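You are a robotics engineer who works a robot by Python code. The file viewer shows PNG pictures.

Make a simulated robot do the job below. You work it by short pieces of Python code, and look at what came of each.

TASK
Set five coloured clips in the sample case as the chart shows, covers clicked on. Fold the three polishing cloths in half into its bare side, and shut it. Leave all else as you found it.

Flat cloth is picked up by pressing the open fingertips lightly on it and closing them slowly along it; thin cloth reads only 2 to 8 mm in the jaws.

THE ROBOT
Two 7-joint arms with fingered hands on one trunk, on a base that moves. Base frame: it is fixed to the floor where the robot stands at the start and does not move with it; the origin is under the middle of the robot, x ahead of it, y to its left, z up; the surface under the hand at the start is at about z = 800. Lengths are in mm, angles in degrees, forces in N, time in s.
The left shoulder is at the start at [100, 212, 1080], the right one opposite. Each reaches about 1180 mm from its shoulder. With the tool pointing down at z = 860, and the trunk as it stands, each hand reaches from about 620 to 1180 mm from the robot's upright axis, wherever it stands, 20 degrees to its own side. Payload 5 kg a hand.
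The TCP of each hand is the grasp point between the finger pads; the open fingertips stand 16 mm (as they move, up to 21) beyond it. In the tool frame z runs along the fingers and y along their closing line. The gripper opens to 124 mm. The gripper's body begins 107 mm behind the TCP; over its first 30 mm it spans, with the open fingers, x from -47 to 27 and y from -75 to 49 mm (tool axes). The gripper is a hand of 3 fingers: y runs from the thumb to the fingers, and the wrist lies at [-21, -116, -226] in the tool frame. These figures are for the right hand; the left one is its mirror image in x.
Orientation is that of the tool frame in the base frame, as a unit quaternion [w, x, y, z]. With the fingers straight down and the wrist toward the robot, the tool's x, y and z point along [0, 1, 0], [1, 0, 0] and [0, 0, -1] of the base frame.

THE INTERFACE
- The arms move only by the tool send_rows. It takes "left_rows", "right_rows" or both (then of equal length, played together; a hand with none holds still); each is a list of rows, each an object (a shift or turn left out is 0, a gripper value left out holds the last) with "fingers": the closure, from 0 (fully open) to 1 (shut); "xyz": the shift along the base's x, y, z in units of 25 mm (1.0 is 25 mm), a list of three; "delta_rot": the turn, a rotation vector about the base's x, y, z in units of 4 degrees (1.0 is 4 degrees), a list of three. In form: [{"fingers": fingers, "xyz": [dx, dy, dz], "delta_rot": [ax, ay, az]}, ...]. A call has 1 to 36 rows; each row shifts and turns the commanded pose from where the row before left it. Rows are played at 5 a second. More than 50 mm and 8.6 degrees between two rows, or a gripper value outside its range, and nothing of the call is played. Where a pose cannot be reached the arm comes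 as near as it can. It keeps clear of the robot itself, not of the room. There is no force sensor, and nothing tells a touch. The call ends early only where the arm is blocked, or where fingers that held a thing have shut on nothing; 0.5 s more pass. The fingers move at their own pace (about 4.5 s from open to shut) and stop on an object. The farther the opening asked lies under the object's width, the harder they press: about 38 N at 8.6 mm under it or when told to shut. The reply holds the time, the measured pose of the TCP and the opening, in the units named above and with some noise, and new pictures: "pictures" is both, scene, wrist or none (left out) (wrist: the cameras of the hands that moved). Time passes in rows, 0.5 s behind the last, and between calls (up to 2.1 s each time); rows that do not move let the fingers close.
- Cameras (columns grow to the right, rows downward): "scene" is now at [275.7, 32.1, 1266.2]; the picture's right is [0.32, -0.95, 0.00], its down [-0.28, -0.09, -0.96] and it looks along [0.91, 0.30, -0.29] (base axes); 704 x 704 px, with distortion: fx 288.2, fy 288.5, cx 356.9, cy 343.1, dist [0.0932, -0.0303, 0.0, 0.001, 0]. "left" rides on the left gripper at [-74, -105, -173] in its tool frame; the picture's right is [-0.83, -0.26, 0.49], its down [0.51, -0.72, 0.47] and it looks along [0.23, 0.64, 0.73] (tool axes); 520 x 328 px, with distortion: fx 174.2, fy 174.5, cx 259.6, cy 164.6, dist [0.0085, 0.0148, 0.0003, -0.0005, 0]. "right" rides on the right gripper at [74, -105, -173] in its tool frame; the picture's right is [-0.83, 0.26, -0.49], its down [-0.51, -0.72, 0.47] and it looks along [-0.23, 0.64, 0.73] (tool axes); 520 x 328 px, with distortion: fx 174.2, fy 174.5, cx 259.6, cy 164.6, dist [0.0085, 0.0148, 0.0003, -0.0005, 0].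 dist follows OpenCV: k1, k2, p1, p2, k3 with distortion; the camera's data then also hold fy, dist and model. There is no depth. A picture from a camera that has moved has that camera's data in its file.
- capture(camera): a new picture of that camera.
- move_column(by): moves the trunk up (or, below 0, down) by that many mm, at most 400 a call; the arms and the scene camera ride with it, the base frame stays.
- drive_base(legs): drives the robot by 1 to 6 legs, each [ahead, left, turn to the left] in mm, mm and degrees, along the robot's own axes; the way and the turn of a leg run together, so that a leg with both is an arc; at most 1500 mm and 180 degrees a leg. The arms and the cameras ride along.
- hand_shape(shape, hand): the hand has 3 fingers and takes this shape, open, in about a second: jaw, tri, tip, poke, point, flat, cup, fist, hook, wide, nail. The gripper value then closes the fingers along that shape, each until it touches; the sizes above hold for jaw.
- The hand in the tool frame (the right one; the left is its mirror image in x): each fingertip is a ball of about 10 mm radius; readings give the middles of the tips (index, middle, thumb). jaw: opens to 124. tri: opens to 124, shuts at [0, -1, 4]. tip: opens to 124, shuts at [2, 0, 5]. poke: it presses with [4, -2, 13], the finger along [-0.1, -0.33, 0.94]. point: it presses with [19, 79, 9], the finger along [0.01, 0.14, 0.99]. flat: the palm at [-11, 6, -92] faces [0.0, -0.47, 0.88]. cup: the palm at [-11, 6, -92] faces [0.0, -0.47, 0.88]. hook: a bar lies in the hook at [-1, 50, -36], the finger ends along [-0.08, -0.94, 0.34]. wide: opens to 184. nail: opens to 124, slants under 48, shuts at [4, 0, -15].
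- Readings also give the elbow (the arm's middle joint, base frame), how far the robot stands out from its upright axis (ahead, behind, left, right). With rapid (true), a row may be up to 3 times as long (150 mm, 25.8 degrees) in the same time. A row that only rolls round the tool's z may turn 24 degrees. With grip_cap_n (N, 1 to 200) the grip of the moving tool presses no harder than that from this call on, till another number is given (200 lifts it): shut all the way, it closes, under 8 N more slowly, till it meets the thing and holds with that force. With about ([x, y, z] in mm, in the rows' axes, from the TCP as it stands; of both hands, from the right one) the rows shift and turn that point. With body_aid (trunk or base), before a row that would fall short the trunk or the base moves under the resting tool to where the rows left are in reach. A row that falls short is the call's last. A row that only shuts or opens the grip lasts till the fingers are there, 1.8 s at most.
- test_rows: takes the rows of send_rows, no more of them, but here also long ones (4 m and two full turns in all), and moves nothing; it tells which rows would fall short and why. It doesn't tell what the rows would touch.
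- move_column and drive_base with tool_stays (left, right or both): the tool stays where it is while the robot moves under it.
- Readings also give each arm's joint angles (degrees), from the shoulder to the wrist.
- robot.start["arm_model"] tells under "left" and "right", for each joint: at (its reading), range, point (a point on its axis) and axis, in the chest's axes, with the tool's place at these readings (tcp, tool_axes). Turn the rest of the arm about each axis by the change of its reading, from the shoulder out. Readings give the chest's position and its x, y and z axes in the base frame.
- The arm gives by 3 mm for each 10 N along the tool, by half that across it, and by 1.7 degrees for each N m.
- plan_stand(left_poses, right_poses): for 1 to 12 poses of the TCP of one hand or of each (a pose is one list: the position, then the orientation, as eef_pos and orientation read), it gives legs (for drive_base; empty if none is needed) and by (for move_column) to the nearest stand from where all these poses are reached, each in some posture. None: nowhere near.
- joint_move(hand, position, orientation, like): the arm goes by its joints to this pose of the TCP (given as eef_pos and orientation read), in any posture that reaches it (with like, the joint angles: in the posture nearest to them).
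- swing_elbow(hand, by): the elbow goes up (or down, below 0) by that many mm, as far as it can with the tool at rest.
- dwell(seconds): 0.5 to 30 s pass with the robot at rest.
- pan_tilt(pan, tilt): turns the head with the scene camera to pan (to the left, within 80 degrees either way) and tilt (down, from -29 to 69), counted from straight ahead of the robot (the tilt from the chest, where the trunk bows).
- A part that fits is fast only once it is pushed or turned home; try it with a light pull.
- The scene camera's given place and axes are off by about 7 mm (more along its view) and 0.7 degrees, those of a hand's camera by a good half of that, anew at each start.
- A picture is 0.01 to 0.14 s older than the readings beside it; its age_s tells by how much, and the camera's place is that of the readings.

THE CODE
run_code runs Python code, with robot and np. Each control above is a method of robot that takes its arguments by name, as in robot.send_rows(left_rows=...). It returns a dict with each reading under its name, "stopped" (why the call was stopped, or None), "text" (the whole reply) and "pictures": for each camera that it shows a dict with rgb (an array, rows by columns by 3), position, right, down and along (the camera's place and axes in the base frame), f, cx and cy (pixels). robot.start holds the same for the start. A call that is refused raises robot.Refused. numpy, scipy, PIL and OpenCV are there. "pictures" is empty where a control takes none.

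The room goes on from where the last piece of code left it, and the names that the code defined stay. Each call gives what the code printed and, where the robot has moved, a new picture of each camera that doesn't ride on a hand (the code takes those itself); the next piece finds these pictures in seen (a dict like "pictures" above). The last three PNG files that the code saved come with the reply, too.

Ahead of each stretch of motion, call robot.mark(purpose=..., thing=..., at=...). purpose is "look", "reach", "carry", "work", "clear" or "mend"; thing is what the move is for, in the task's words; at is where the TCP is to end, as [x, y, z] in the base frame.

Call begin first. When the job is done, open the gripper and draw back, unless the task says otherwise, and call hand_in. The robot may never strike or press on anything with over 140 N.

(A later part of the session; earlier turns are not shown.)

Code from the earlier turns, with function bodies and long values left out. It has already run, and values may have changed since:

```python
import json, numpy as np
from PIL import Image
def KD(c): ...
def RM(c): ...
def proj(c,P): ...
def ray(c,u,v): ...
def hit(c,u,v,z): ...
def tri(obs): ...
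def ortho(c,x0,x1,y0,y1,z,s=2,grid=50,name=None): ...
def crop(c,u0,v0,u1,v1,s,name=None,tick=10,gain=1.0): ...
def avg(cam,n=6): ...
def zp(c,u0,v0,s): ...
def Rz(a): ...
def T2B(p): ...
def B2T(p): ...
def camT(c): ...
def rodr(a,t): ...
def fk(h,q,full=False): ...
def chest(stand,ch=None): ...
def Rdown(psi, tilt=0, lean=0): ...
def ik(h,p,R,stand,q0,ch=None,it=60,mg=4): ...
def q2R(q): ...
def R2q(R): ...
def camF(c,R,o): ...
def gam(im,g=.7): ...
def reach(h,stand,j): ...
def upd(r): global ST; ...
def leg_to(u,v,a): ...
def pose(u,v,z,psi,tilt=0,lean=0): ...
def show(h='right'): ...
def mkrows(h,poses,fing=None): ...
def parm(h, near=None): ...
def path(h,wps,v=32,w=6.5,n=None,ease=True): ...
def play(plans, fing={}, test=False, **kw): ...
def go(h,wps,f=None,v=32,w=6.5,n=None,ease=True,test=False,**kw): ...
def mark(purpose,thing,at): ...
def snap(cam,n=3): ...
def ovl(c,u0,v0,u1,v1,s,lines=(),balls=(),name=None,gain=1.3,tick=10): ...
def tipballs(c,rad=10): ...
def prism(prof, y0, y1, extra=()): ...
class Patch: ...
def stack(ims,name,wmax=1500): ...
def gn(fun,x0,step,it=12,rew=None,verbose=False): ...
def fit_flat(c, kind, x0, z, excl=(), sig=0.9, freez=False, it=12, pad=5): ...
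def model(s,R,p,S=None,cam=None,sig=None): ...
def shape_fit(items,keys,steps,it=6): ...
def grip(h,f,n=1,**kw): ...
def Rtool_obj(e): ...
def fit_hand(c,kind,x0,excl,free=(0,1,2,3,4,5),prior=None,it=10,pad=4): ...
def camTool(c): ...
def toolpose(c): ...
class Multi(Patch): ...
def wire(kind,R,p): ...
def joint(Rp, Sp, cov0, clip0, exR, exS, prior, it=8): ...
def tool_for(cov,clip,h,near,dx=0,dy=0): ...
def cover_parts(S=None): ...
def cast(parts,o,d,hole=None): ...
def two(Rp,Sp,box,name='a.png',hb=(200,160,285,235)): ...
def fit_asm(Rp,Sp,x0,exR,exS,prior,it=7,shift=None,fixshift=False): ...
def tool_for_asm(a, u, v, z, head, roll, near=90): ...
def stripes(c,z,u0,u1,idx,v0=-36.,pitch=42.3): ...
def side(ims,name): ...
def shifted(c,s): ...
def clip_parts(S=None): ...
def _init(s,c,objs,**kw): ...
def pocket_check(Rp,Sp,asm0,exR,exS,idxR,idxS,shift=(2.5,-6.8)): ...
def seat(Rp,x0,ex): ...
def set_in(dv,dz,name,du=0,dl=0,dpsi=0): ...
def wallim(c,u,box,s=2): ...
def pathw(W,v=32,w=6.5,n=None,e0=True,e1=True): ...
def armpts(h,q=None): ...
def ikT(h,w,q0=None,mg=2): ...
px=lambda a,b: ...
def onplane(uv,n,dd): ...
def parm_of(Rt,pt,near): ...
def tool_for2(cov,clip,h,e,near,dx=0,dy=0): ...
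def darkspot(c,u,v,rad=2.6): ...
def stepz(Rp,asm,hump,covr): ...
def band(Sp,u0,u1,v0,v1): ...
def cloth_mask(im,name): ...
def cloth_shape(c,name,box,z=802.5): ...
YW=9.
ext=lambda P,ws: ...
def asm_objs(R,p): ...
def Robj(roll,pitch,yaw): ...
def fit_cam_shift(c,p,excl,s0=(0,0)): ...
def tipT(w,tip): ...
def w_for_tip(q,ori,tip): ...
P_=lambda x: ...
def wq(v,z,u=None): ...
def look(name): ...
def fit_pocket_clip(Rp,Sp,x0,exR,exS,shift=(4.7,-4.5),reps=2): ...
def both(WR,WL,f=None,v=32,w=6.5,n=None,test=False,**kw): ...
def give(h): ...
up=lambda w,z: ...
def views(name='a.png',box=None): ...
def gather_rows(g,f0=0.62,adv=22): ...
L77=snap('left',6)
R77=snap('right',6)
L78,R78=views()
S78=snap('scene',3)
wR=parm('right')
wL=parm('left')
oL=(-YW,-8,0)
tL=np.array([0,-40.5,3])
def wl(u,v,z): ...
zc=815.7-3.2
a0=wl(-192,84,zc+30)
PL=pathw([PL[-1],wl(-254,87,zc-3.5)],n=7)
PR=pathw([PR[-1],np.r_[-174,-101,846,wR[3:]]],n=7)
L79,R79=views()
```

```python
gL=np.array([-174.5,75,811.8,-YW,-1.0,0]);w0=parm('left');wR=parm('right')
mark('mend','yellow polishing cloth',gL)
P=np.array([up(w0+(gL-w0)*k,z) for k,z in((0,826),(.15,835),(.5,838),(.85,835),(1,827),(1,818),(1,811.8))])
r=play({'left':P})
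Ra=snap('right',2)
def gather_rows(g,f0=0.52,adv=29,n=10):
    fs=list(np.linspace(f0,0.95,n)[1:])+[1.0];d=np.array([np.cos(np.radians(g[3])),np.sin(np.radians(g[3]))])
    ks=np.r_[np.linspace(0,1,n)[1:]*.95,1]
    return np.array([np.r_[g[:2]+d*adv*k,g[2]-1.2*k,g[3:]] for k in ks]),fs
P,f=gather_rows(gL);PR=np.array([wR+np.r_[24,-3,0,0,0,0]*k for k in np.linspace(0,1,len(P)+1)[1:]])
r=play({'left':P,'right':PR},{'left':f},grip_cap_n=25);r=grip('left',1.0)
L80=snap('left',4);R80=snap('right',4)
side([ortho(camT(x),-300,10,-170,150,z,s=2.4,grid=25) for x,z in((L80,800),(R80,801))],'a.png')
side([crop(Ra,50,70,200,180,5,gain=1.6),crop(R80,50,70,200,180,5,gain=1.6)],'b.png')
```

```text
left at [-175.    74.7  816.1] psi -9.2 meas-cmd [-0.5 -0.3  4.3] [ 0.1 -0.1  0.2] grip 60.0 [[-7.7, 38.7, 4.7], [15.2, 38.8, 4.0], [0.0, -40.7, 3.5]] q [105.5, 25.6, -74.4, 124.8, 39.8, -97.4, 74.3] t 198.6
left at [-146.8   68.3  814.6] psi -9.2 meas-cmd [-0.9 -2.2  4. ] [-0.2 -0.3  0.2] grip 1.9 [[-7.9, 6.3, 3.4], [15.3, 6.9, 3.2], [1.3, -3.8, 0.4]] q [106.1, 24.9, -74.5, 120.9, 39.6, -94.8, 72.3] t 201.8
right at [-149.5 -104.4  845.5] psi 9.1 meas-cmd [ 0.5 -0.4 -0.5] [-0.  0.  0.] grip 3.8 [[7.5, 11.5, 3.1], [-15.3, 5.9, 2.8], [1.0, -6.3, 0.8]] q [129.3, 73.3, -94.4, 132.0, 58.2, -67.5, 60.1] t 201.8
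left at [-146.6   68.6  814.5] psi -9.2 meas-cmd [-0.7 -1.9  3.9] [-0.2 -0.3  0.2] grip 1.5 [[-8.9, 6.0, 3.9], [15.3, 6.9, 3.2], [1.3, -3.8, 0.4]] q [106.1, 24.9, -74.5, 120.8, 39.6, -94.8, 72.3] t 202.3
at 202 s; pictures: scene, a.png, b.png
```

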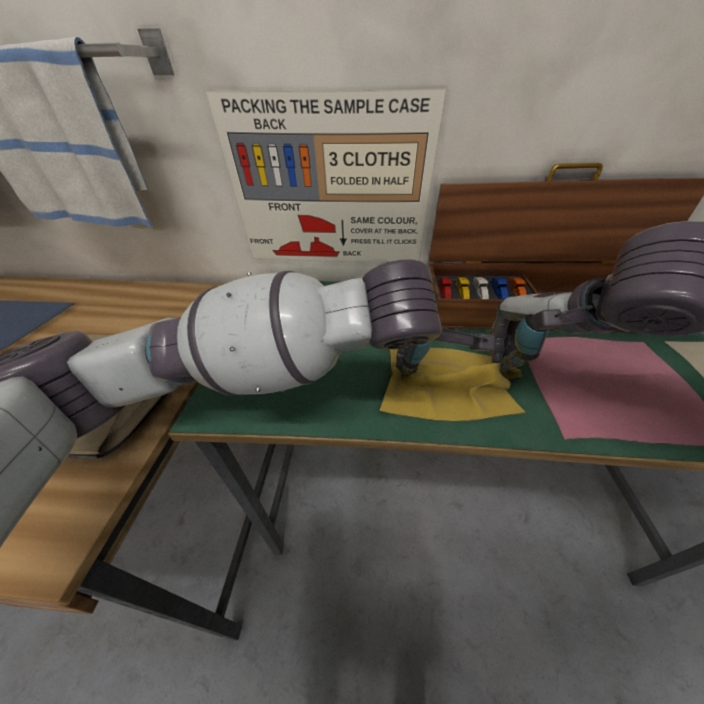

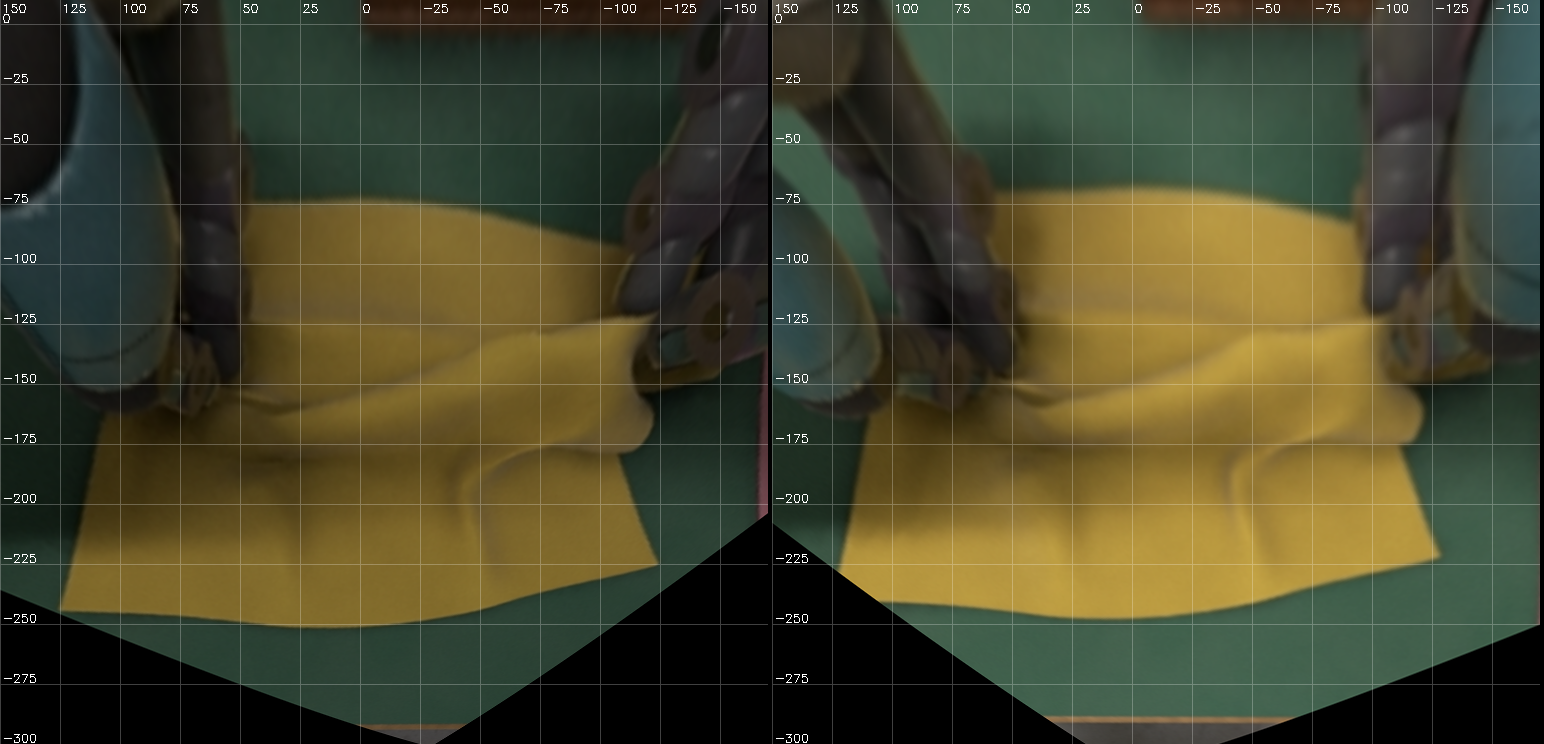

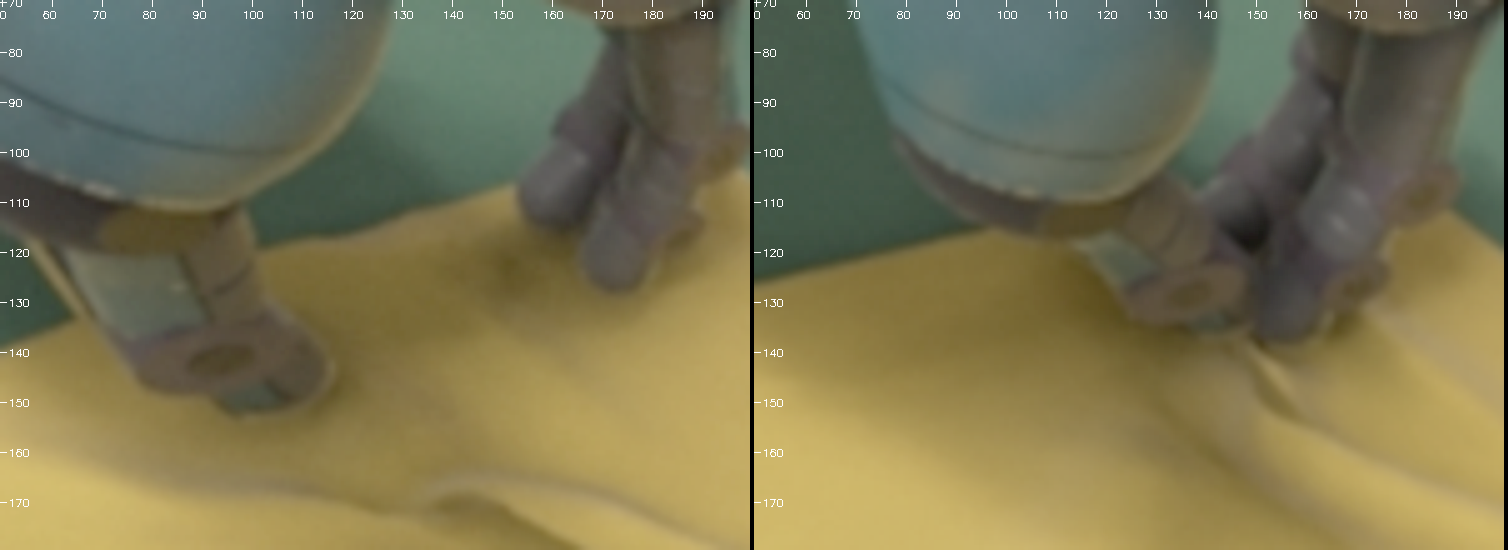

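```python
wL=parm('left');tgt=np.array([-147,71,846,-YW,-0.5,0])
mark('work','yellow polishing cloth',tgt)
r=play({'left':np.array([up(wL+(tgt-wL)*k,z) for k,z in((0,818),(.2,826),(.6,836),(1,846))])})
L81=snap('left',5);R81=snap('right',5);S81=snap('scene',3)
side([crop(R81,60,75,220,190,6,gain=1.6),crop(L81,230,160,340,275,6,gain=1.6)],'a.png')
side([ortho(camT(x),-300,10,-170,150,z,s=2.4,grid=25) for x,z in((L81,800),(R81,801))],'c.png')
crop(S81,360,320,560,450,6,'b.png',gain=1.4)
```

```text
left at [-146.9   70.7  846.3] psi -9.1 meas-cmd [ 0.1 -0.3  0.3] [-0.2  0.3  0.1] grip 1.1 [[-9.0, 6.8, 4.0], [15.4, 4.0, 2.5], [0.9, -3.3, 0.7]] q [108.5, 24.3, -72.6, 120.9, 43.2, -97.3, 71.8] t 203.6
at 204 s; pictures: scene, a.png, c.png, b.png
```

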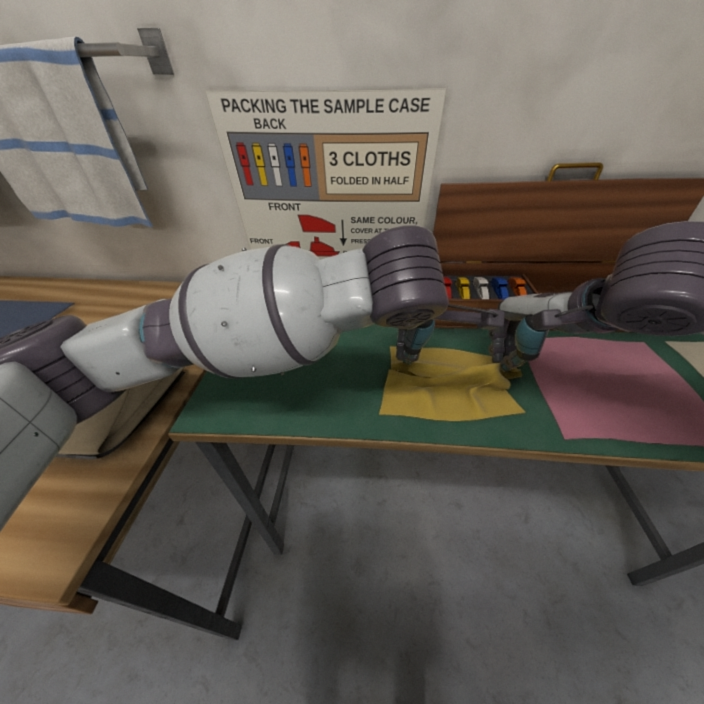

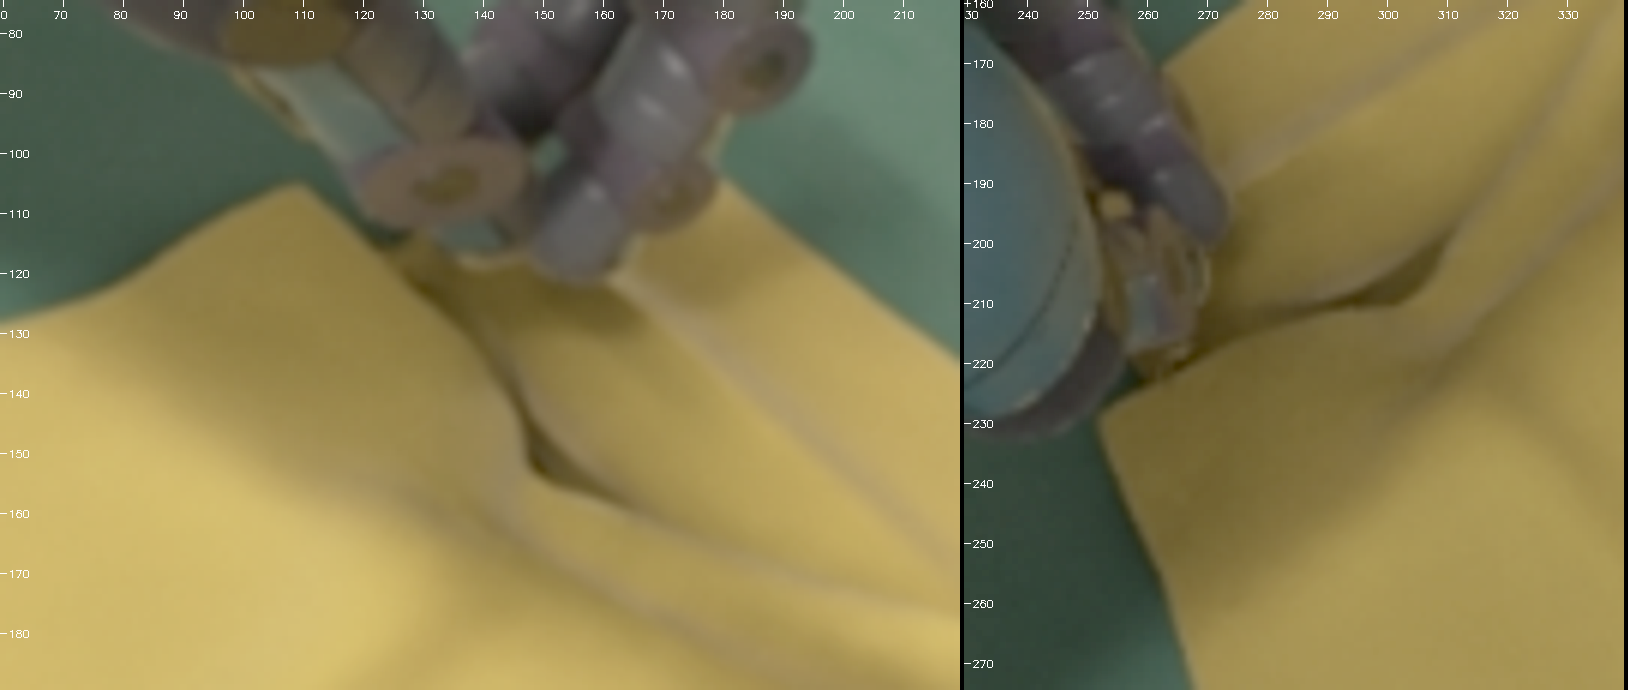

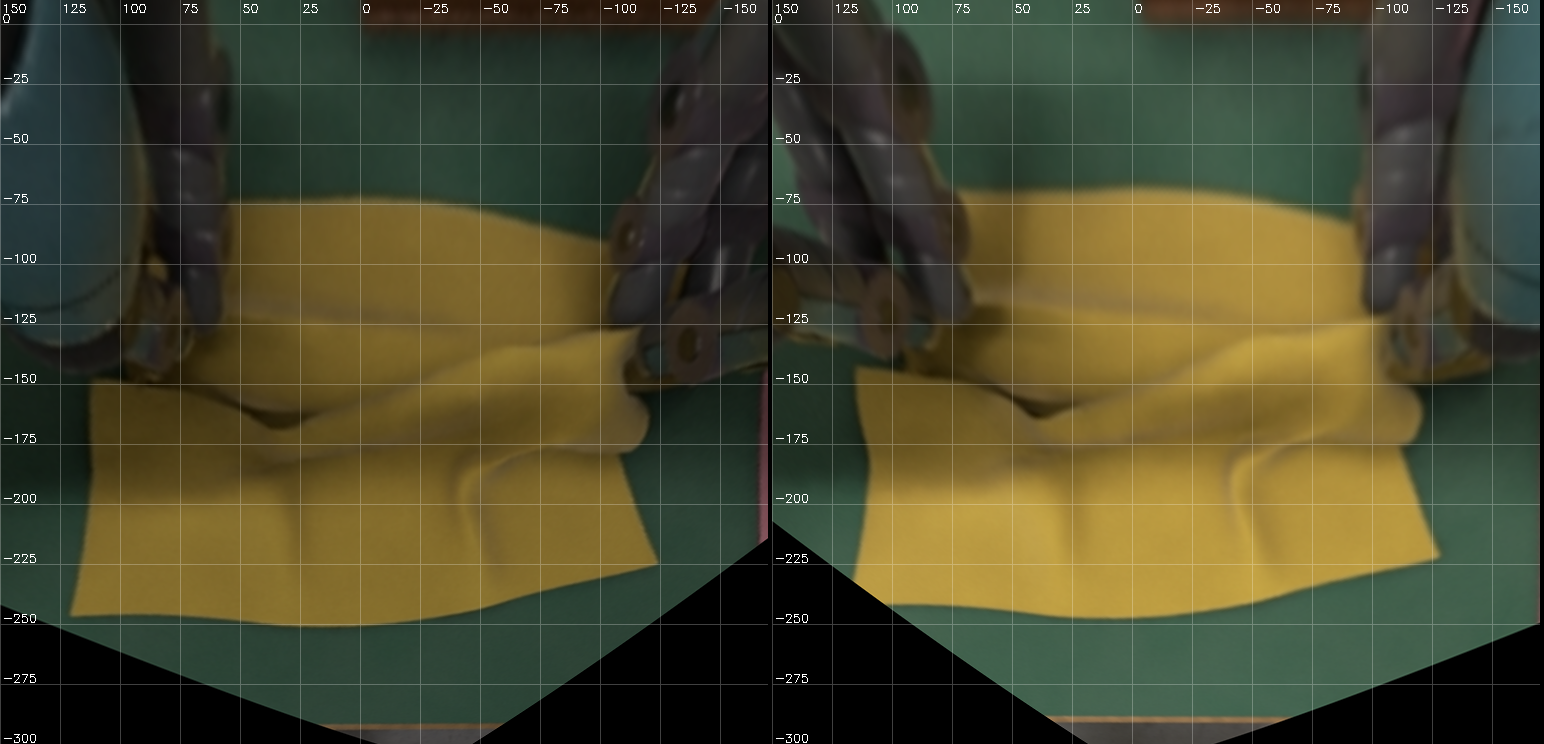

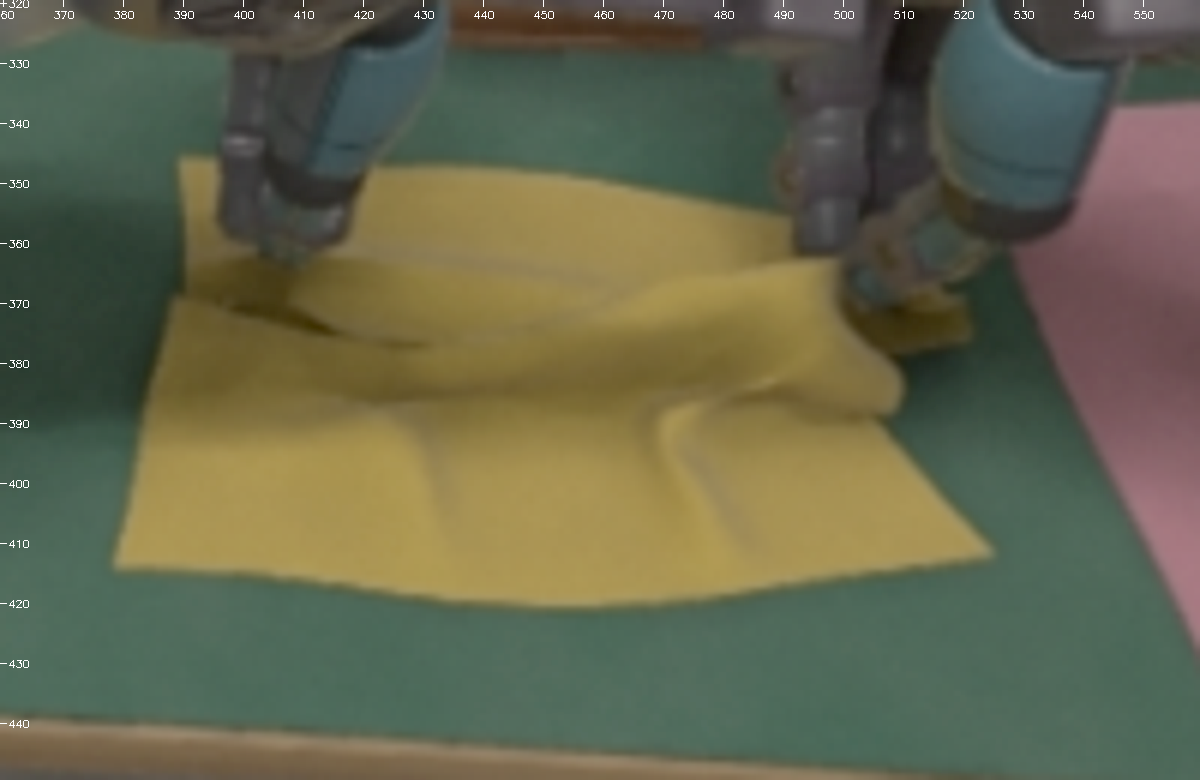

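```python
wR=parm('right');wL=parm('left');oL=(-YW,-6,0);tL=np.array([0,-32,3])
mark('mend','yellow polishing cloth',wl(-32,88,zc))
PL=pathw([wL,wl(-135,68,zc+42),wl(-101,66,zc+22),wl(-99,66,zc+6),wl(-99,66,zc-3.5)],n=9,v=20)
r=play({'left':PL},{'left':0.65})
PL=pathw([PL[-1],wl(-31,87,zc-3.5)],n=7);PR=pathw([wR,np.r_[-128,-101,836,wR[3:]]],n=7)
up2=pathw([PL[-1],PL[-1]+[-10,0,18,0,1,0],np.r_[-90,86,856,-YW,-2,0],np.r_[-127,86,850,-YW,-0.6,0]],v=24)
r=play({'left':np.vstack([PL,up2]),'right':np.vstack([PR]+[PR[-1:]]*len(up2))})
L82,R82=views();S82=snap('scene',3)
side([ortho(camT(x),-300,20,-170,150,z,s=2.4,grid=25) for x,z in((L82,800),(R82,801))],'c.png')
crop(S82,360,310,560,440,6,'b.png',gain=1.4)
```

```text
left at [-68.5  61.  819.2] psi -9.2 meas-cmd [-0.7 -0.   3.9] [0.3 0.2 0.2] grip 42.6 [[-9.2, 31.3, 4.3], [15.5, 31.4, 4.3], [-0.4, -31.5, 4.4]] q [107.5, 23.2, -74.9, 111.8, 36.0, -87.8, 67.8] t 205.8
left at [-126.6   85.6  850.5] psi -9.0 meas-cmd [ 0.4 -0.4  0.5] [-0.2 -0.   0. ] grip 43.3 [[-9.2, 31.3, 4.3], [15.5, 31.4, 4.3], [0.2, -32.7, 3.7]] q [109.1, 26.1, -72.1, 119.3, 44.2, -94.8, 69.9] t 209.9
right at [-127.9 -101.   835.5] psi 9.1 meas-cmd [ 0.1 -0.  -0.5] [-0.  0.  0.] grip 3.8 [[7.5, 11.5, 3.1], [-15.3, 5.9, 2.8], [1.0, -6.3, 0.8]] q [129.9, 71.3, -96.5, 129.1, 57.5, -65.8, 60.1] t 209.9
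at 210 s; pictures: scene, a.png, c.png, b.png
```

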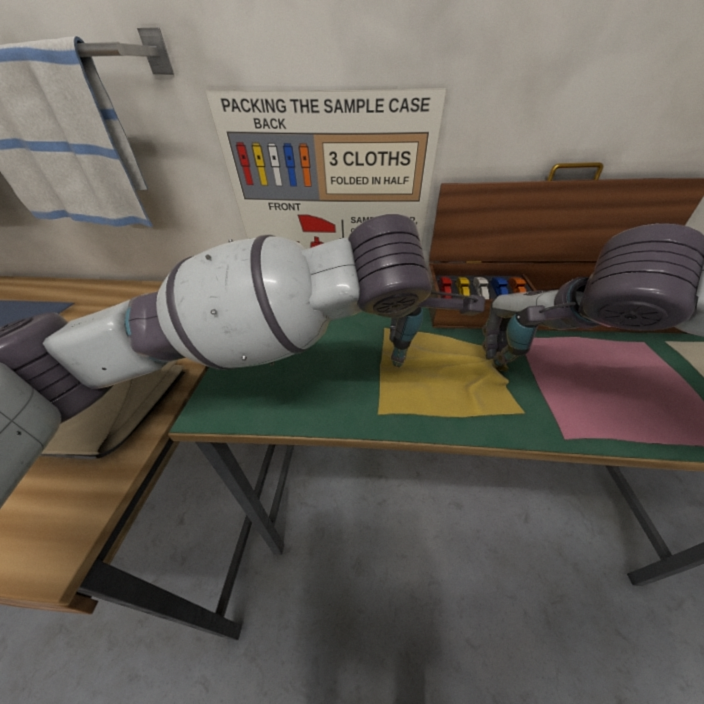

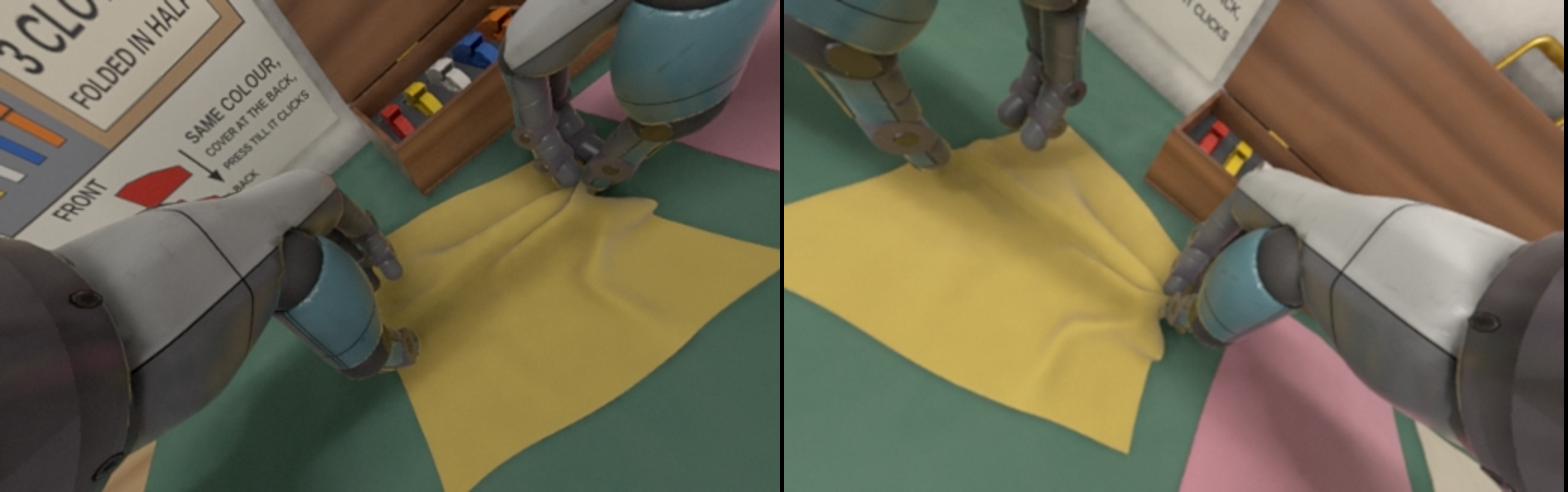

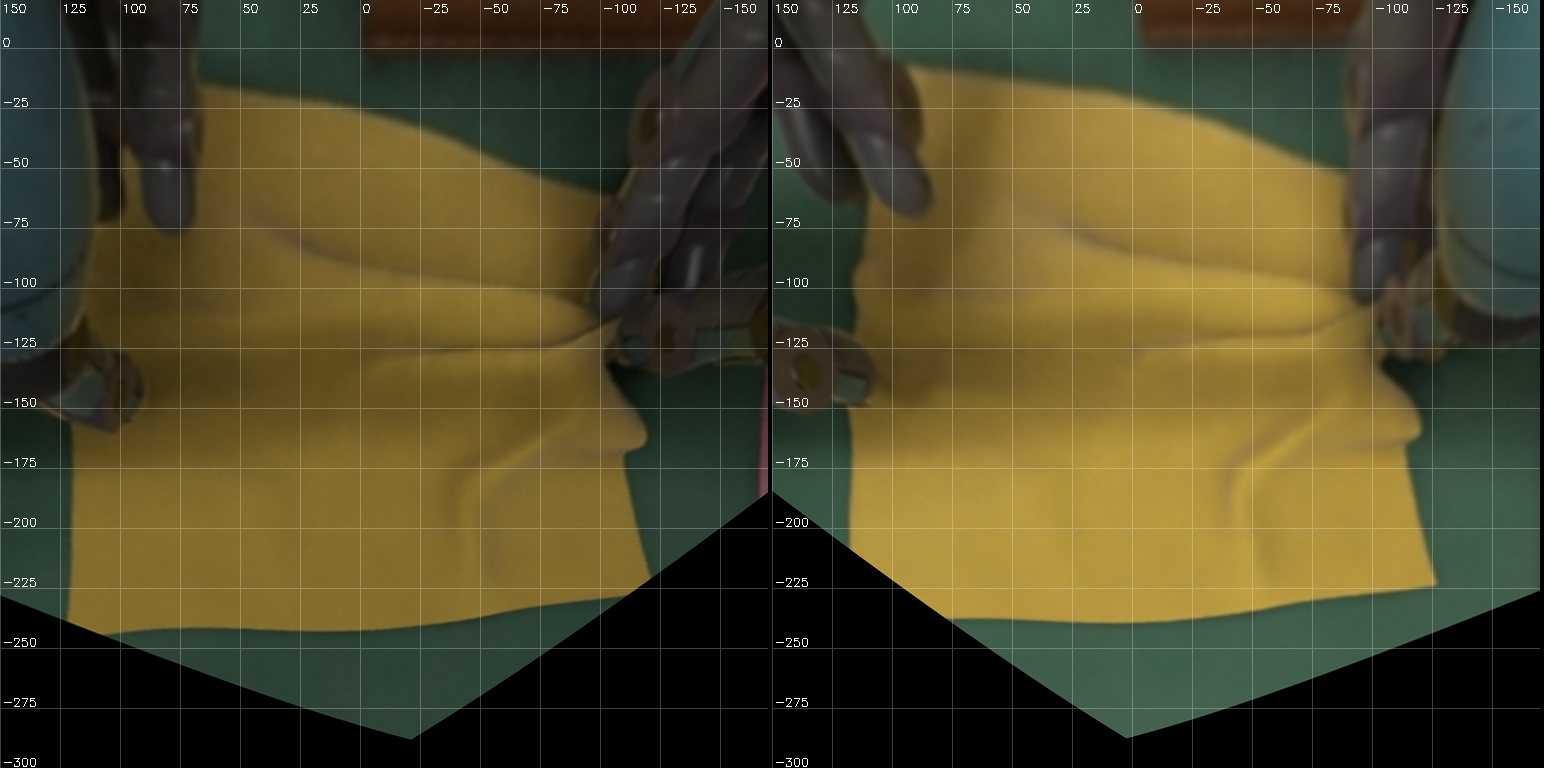

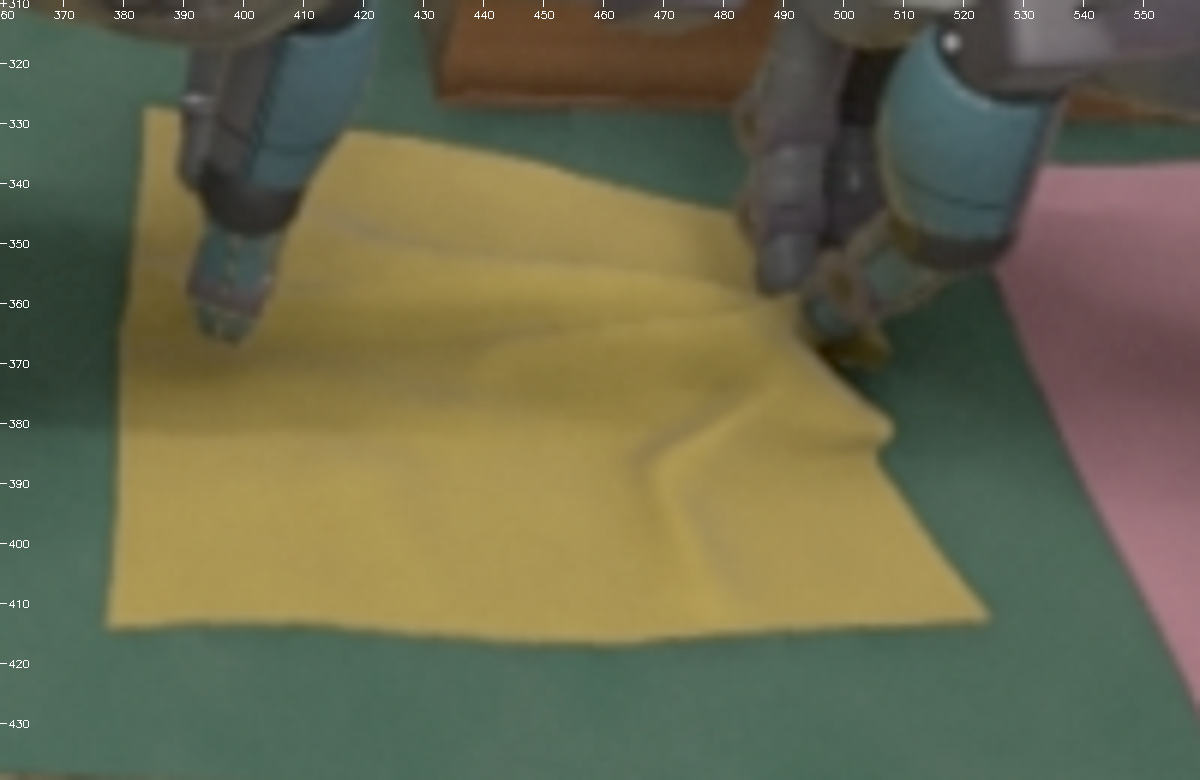

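```python
print(parm('left'),parm('right'))
```

```text
[-1.2700000e+02  8.6000000e+01  8.5000000e+02 -9.0000000e+00
 -6.0000000e-01  7.9513867e-16] [-1.28000000e+02 -1.01000000e+02  8.36000000e+02  9.08216797e+00
  1.59337659e-01  2.90746203e-02]
at 210 s; pictures: none, as the robot has not moved
```

```python
Lp,Rp=views('a.png')
S=snap('scene',3)
Image.fromarray(np.array(Image.fromarray(gam(S['rgb'],.8)).resize((1056,1056),Image.BICUBIC))).save('b.png')
o1=ortho(camT(Lp),-290,20,-160,160,801.5,s=2.2,grid=50);o2=ortho(camT(Rp),-290,20,-160,160,801.5,s=2.2,grid=50)
side([gam(o1,.8),gam(o2,.8)],'c.png')
show('left');show('right')
```

```text
left at [-126.6   85.6  850.5] psi -9.0 meas-cmd [ 0.4 -0.4  0.5] [-0.2 -0.   0. ] grip 43.3 [[-9.2, 31.3, 4.3], [15.5, 31.4, 4.3], [0.2, -32.7, 3.7]] q [109.1, 26.1, -72.1, 119.3, 44.2, -94.8, 69.9] t 209.9
right at [-127.9 -101.   835.5] psi 9.1 meas-cmd [ 0.1 -0.  -0.5] [-0.  0.  0.] grip 3.8 [[7.5, 11.5, 3.1], [-15.3, 5.9, 2.8], [1.0, -6.3, 0.8]] q [129.9, 71.3, -96.5, 129.1, 57.5, -65.8, 60.1] t 209.9
at 210 s; pictures: a.png, b.png, c.png
```

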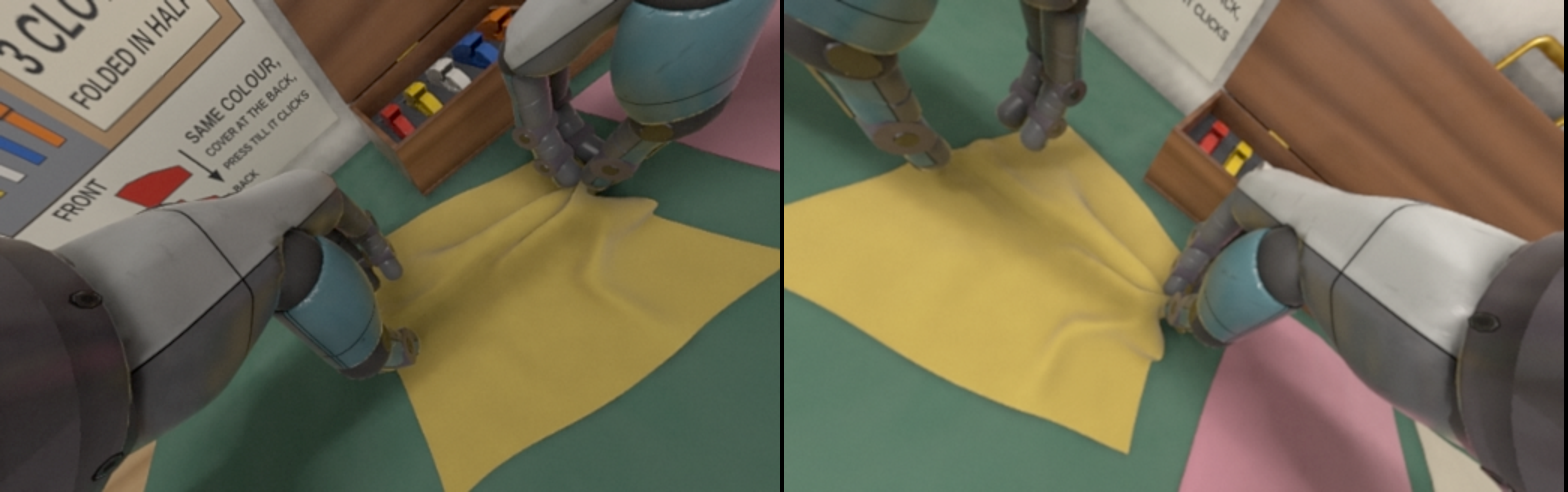

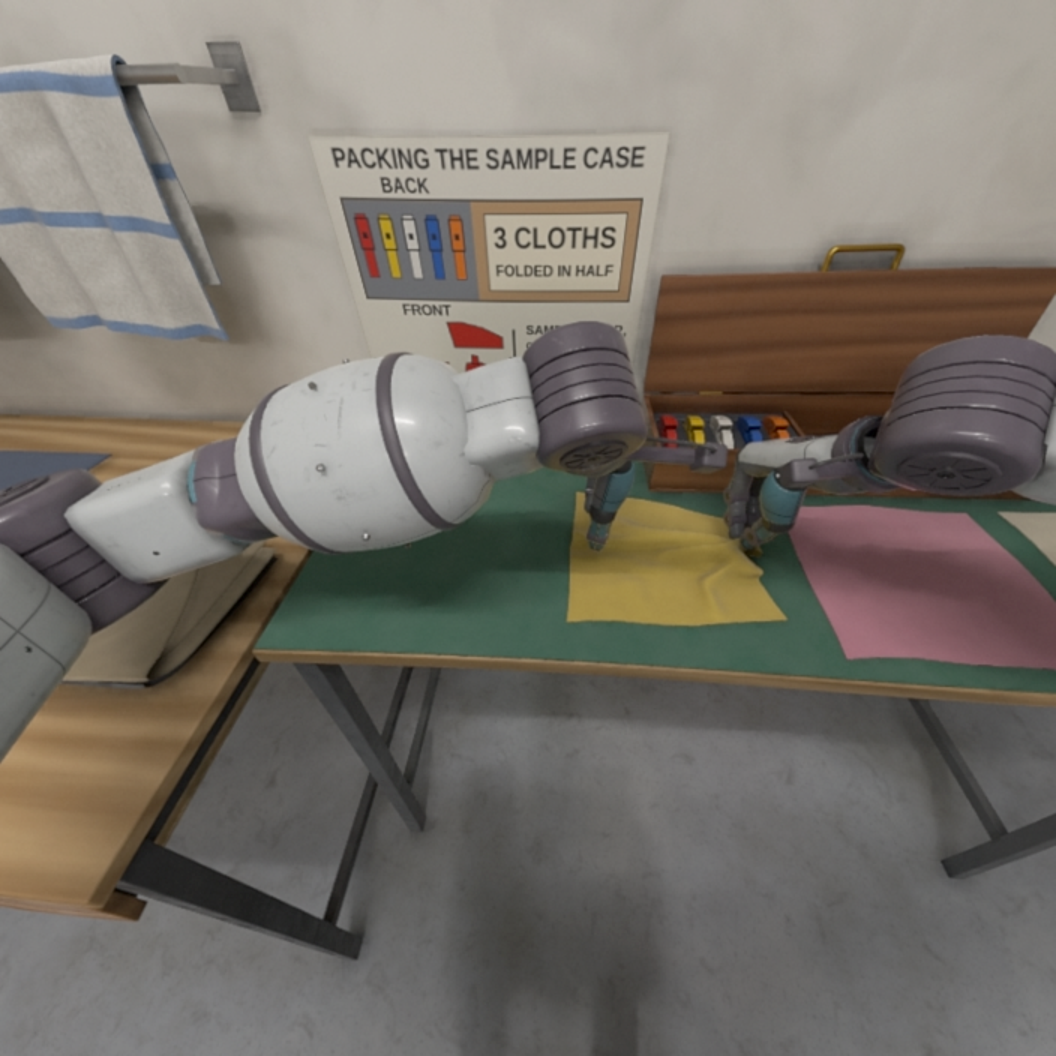

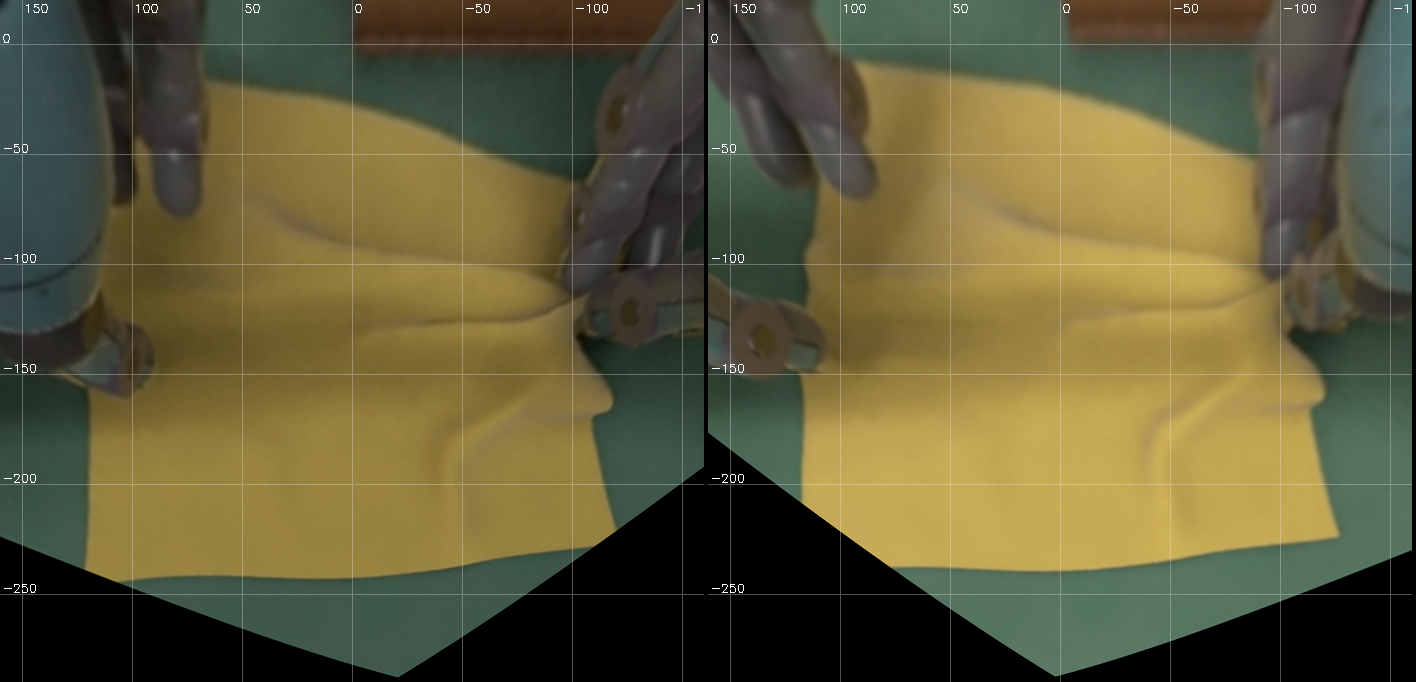

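```python
mark('reach','yellow polishing cloth',(-126,88,811.6))
r=go('left',[(-126,88,822,-9,-.6,0),(-126,88,811.6,-9,-.6,0)],v=14)
print(give('left'))
r=upd(robot.send_rows(left_rows=[{'fingers':f} for f in(0.69,0.72,0.75,0.78)]));show('left')
Lp,Rp=views('a.png')
o1=ortho(camT(Lp),-290,20,-160,160,801.5,s=2.2,grid=50);o2=ortho(camT(Rp),-290,20,-160,160,801.5,s=2.2,grid=50)
side([gam(o1,.8),gam(o2,.8)],'c.png')
```

```text
left at [-125.9   87.5  815.7] psi -9.0 meas-cmd [ 0.1 -0.5  4.1] [-0.2 -0.   0. ] grip 44.1 [[-9.2, 31.3, 4.3], [15.5, 31.4, 4.3], [0.2, -32.7, 3.7]] q [106.8, 26.8, -74.1, 118.9, 41.2, -92.3, 70.1] t 211.2
[ 0.12295377 -0.50177583  4.1       ]
left at [-125.1   87.3  813.3] psi -9.0 meas-cmd [ 0.9 -0.7  1.7] [-0.3 -0.1  0. ] grip 23.2 [[-8.0, 15.2, 3.4], [16.0, 17.9, 2.9], [-1.0, -8.4, 0.1]] q [106.7, 26.8, -74.3, 119.0, 40.9, -92.2, 70.2] t 213.6
at 214 s; pictures: scene, a.png, c.png
```

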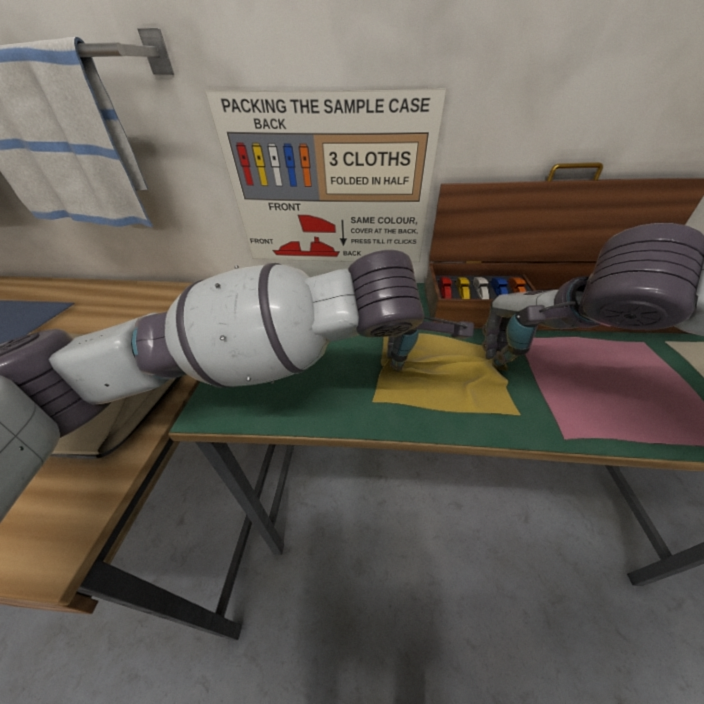

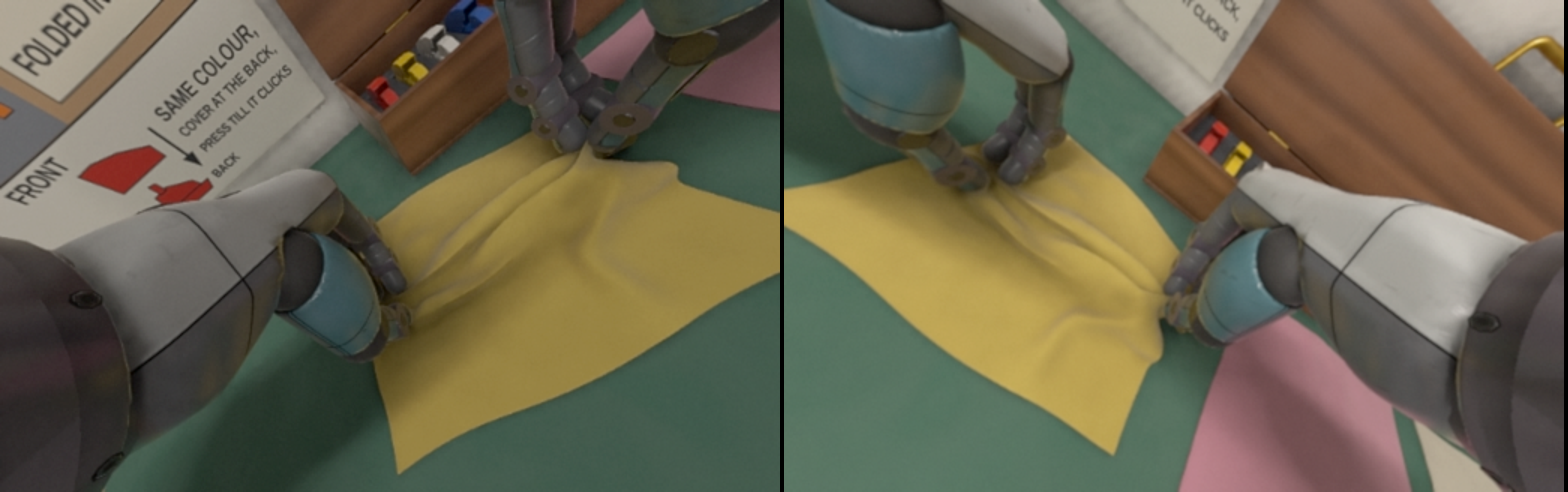

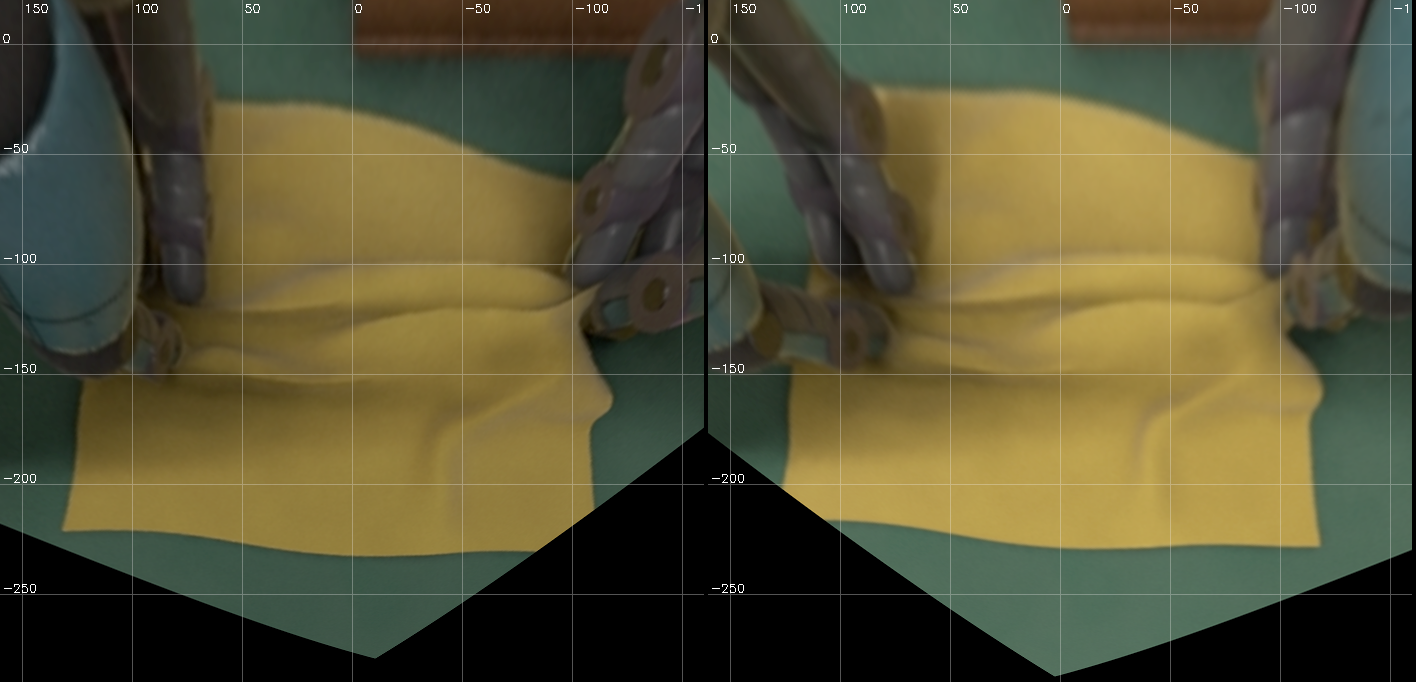

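```python
a=crop(Lp,225,160,325,250,7,gain=1.6);b=crop(Rp,90,80,190,170,7,gain=1.6)
side([a,b],'a.png')
```

```text
at 214 s; pictures: a.png
```

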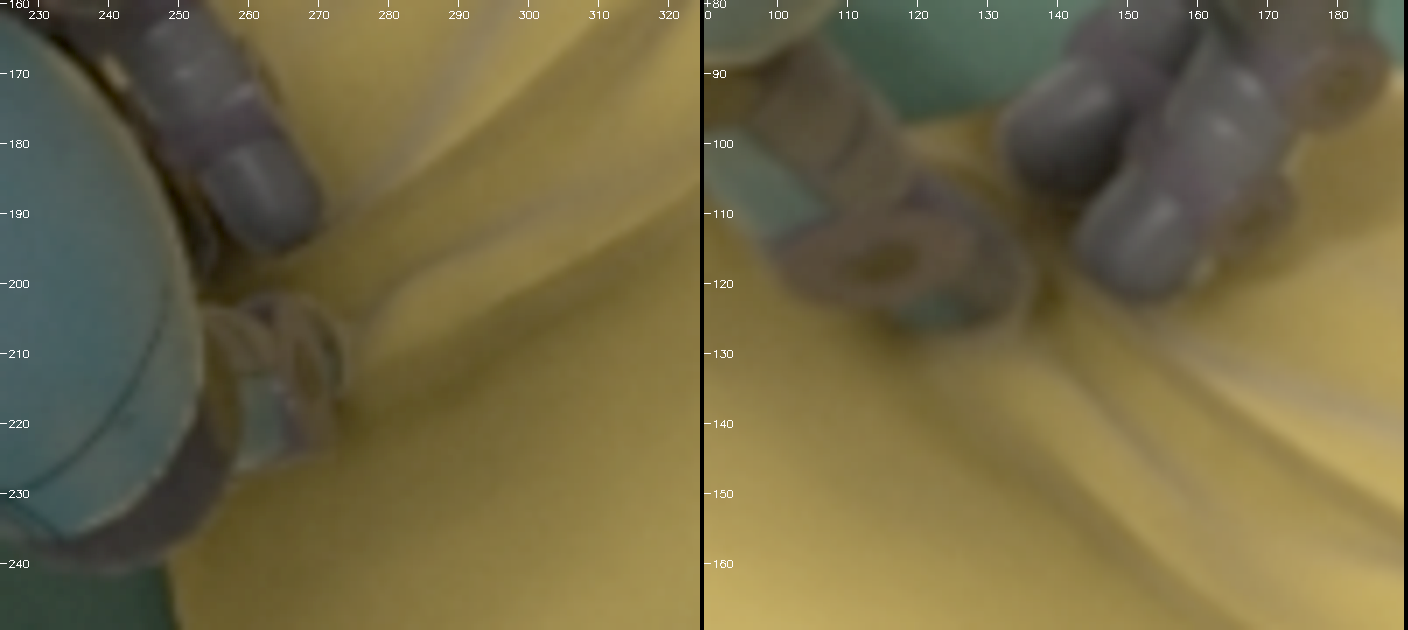

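```python
mark('work','yellow polishing cloth',(-126,88,830))
r=upd(robot.send_rows(left_rows=[{'fingers':f} for f in(0.83,0.88,0.93,1.0)],grip_cap_n=25));show('left')
Lp,Rp=views('b.png')
a=crop(Lp,225,160,325,250,7,gain=1.6);b=crop(Rp,90,80,190,170,7,gain=1.6)
side([a,b],'a.png')
```

```text
left at [-125.6   87.5  813.9] psi -9.0 meas-cmd [ 0.4 -0.5  2.3] [-0.4 -0.2  0. ] grip 8.7 [[-8.9, 12.5, 2.4], [15.1, 9.3, 1.5], [-1.3, -3.1, -0.6]] q [106.7, 26.9, -74.3, 119.1, 40.8, -92.2, 70.3] t 215.3
at 215 s; pictures: scene, b.png, a.png
```

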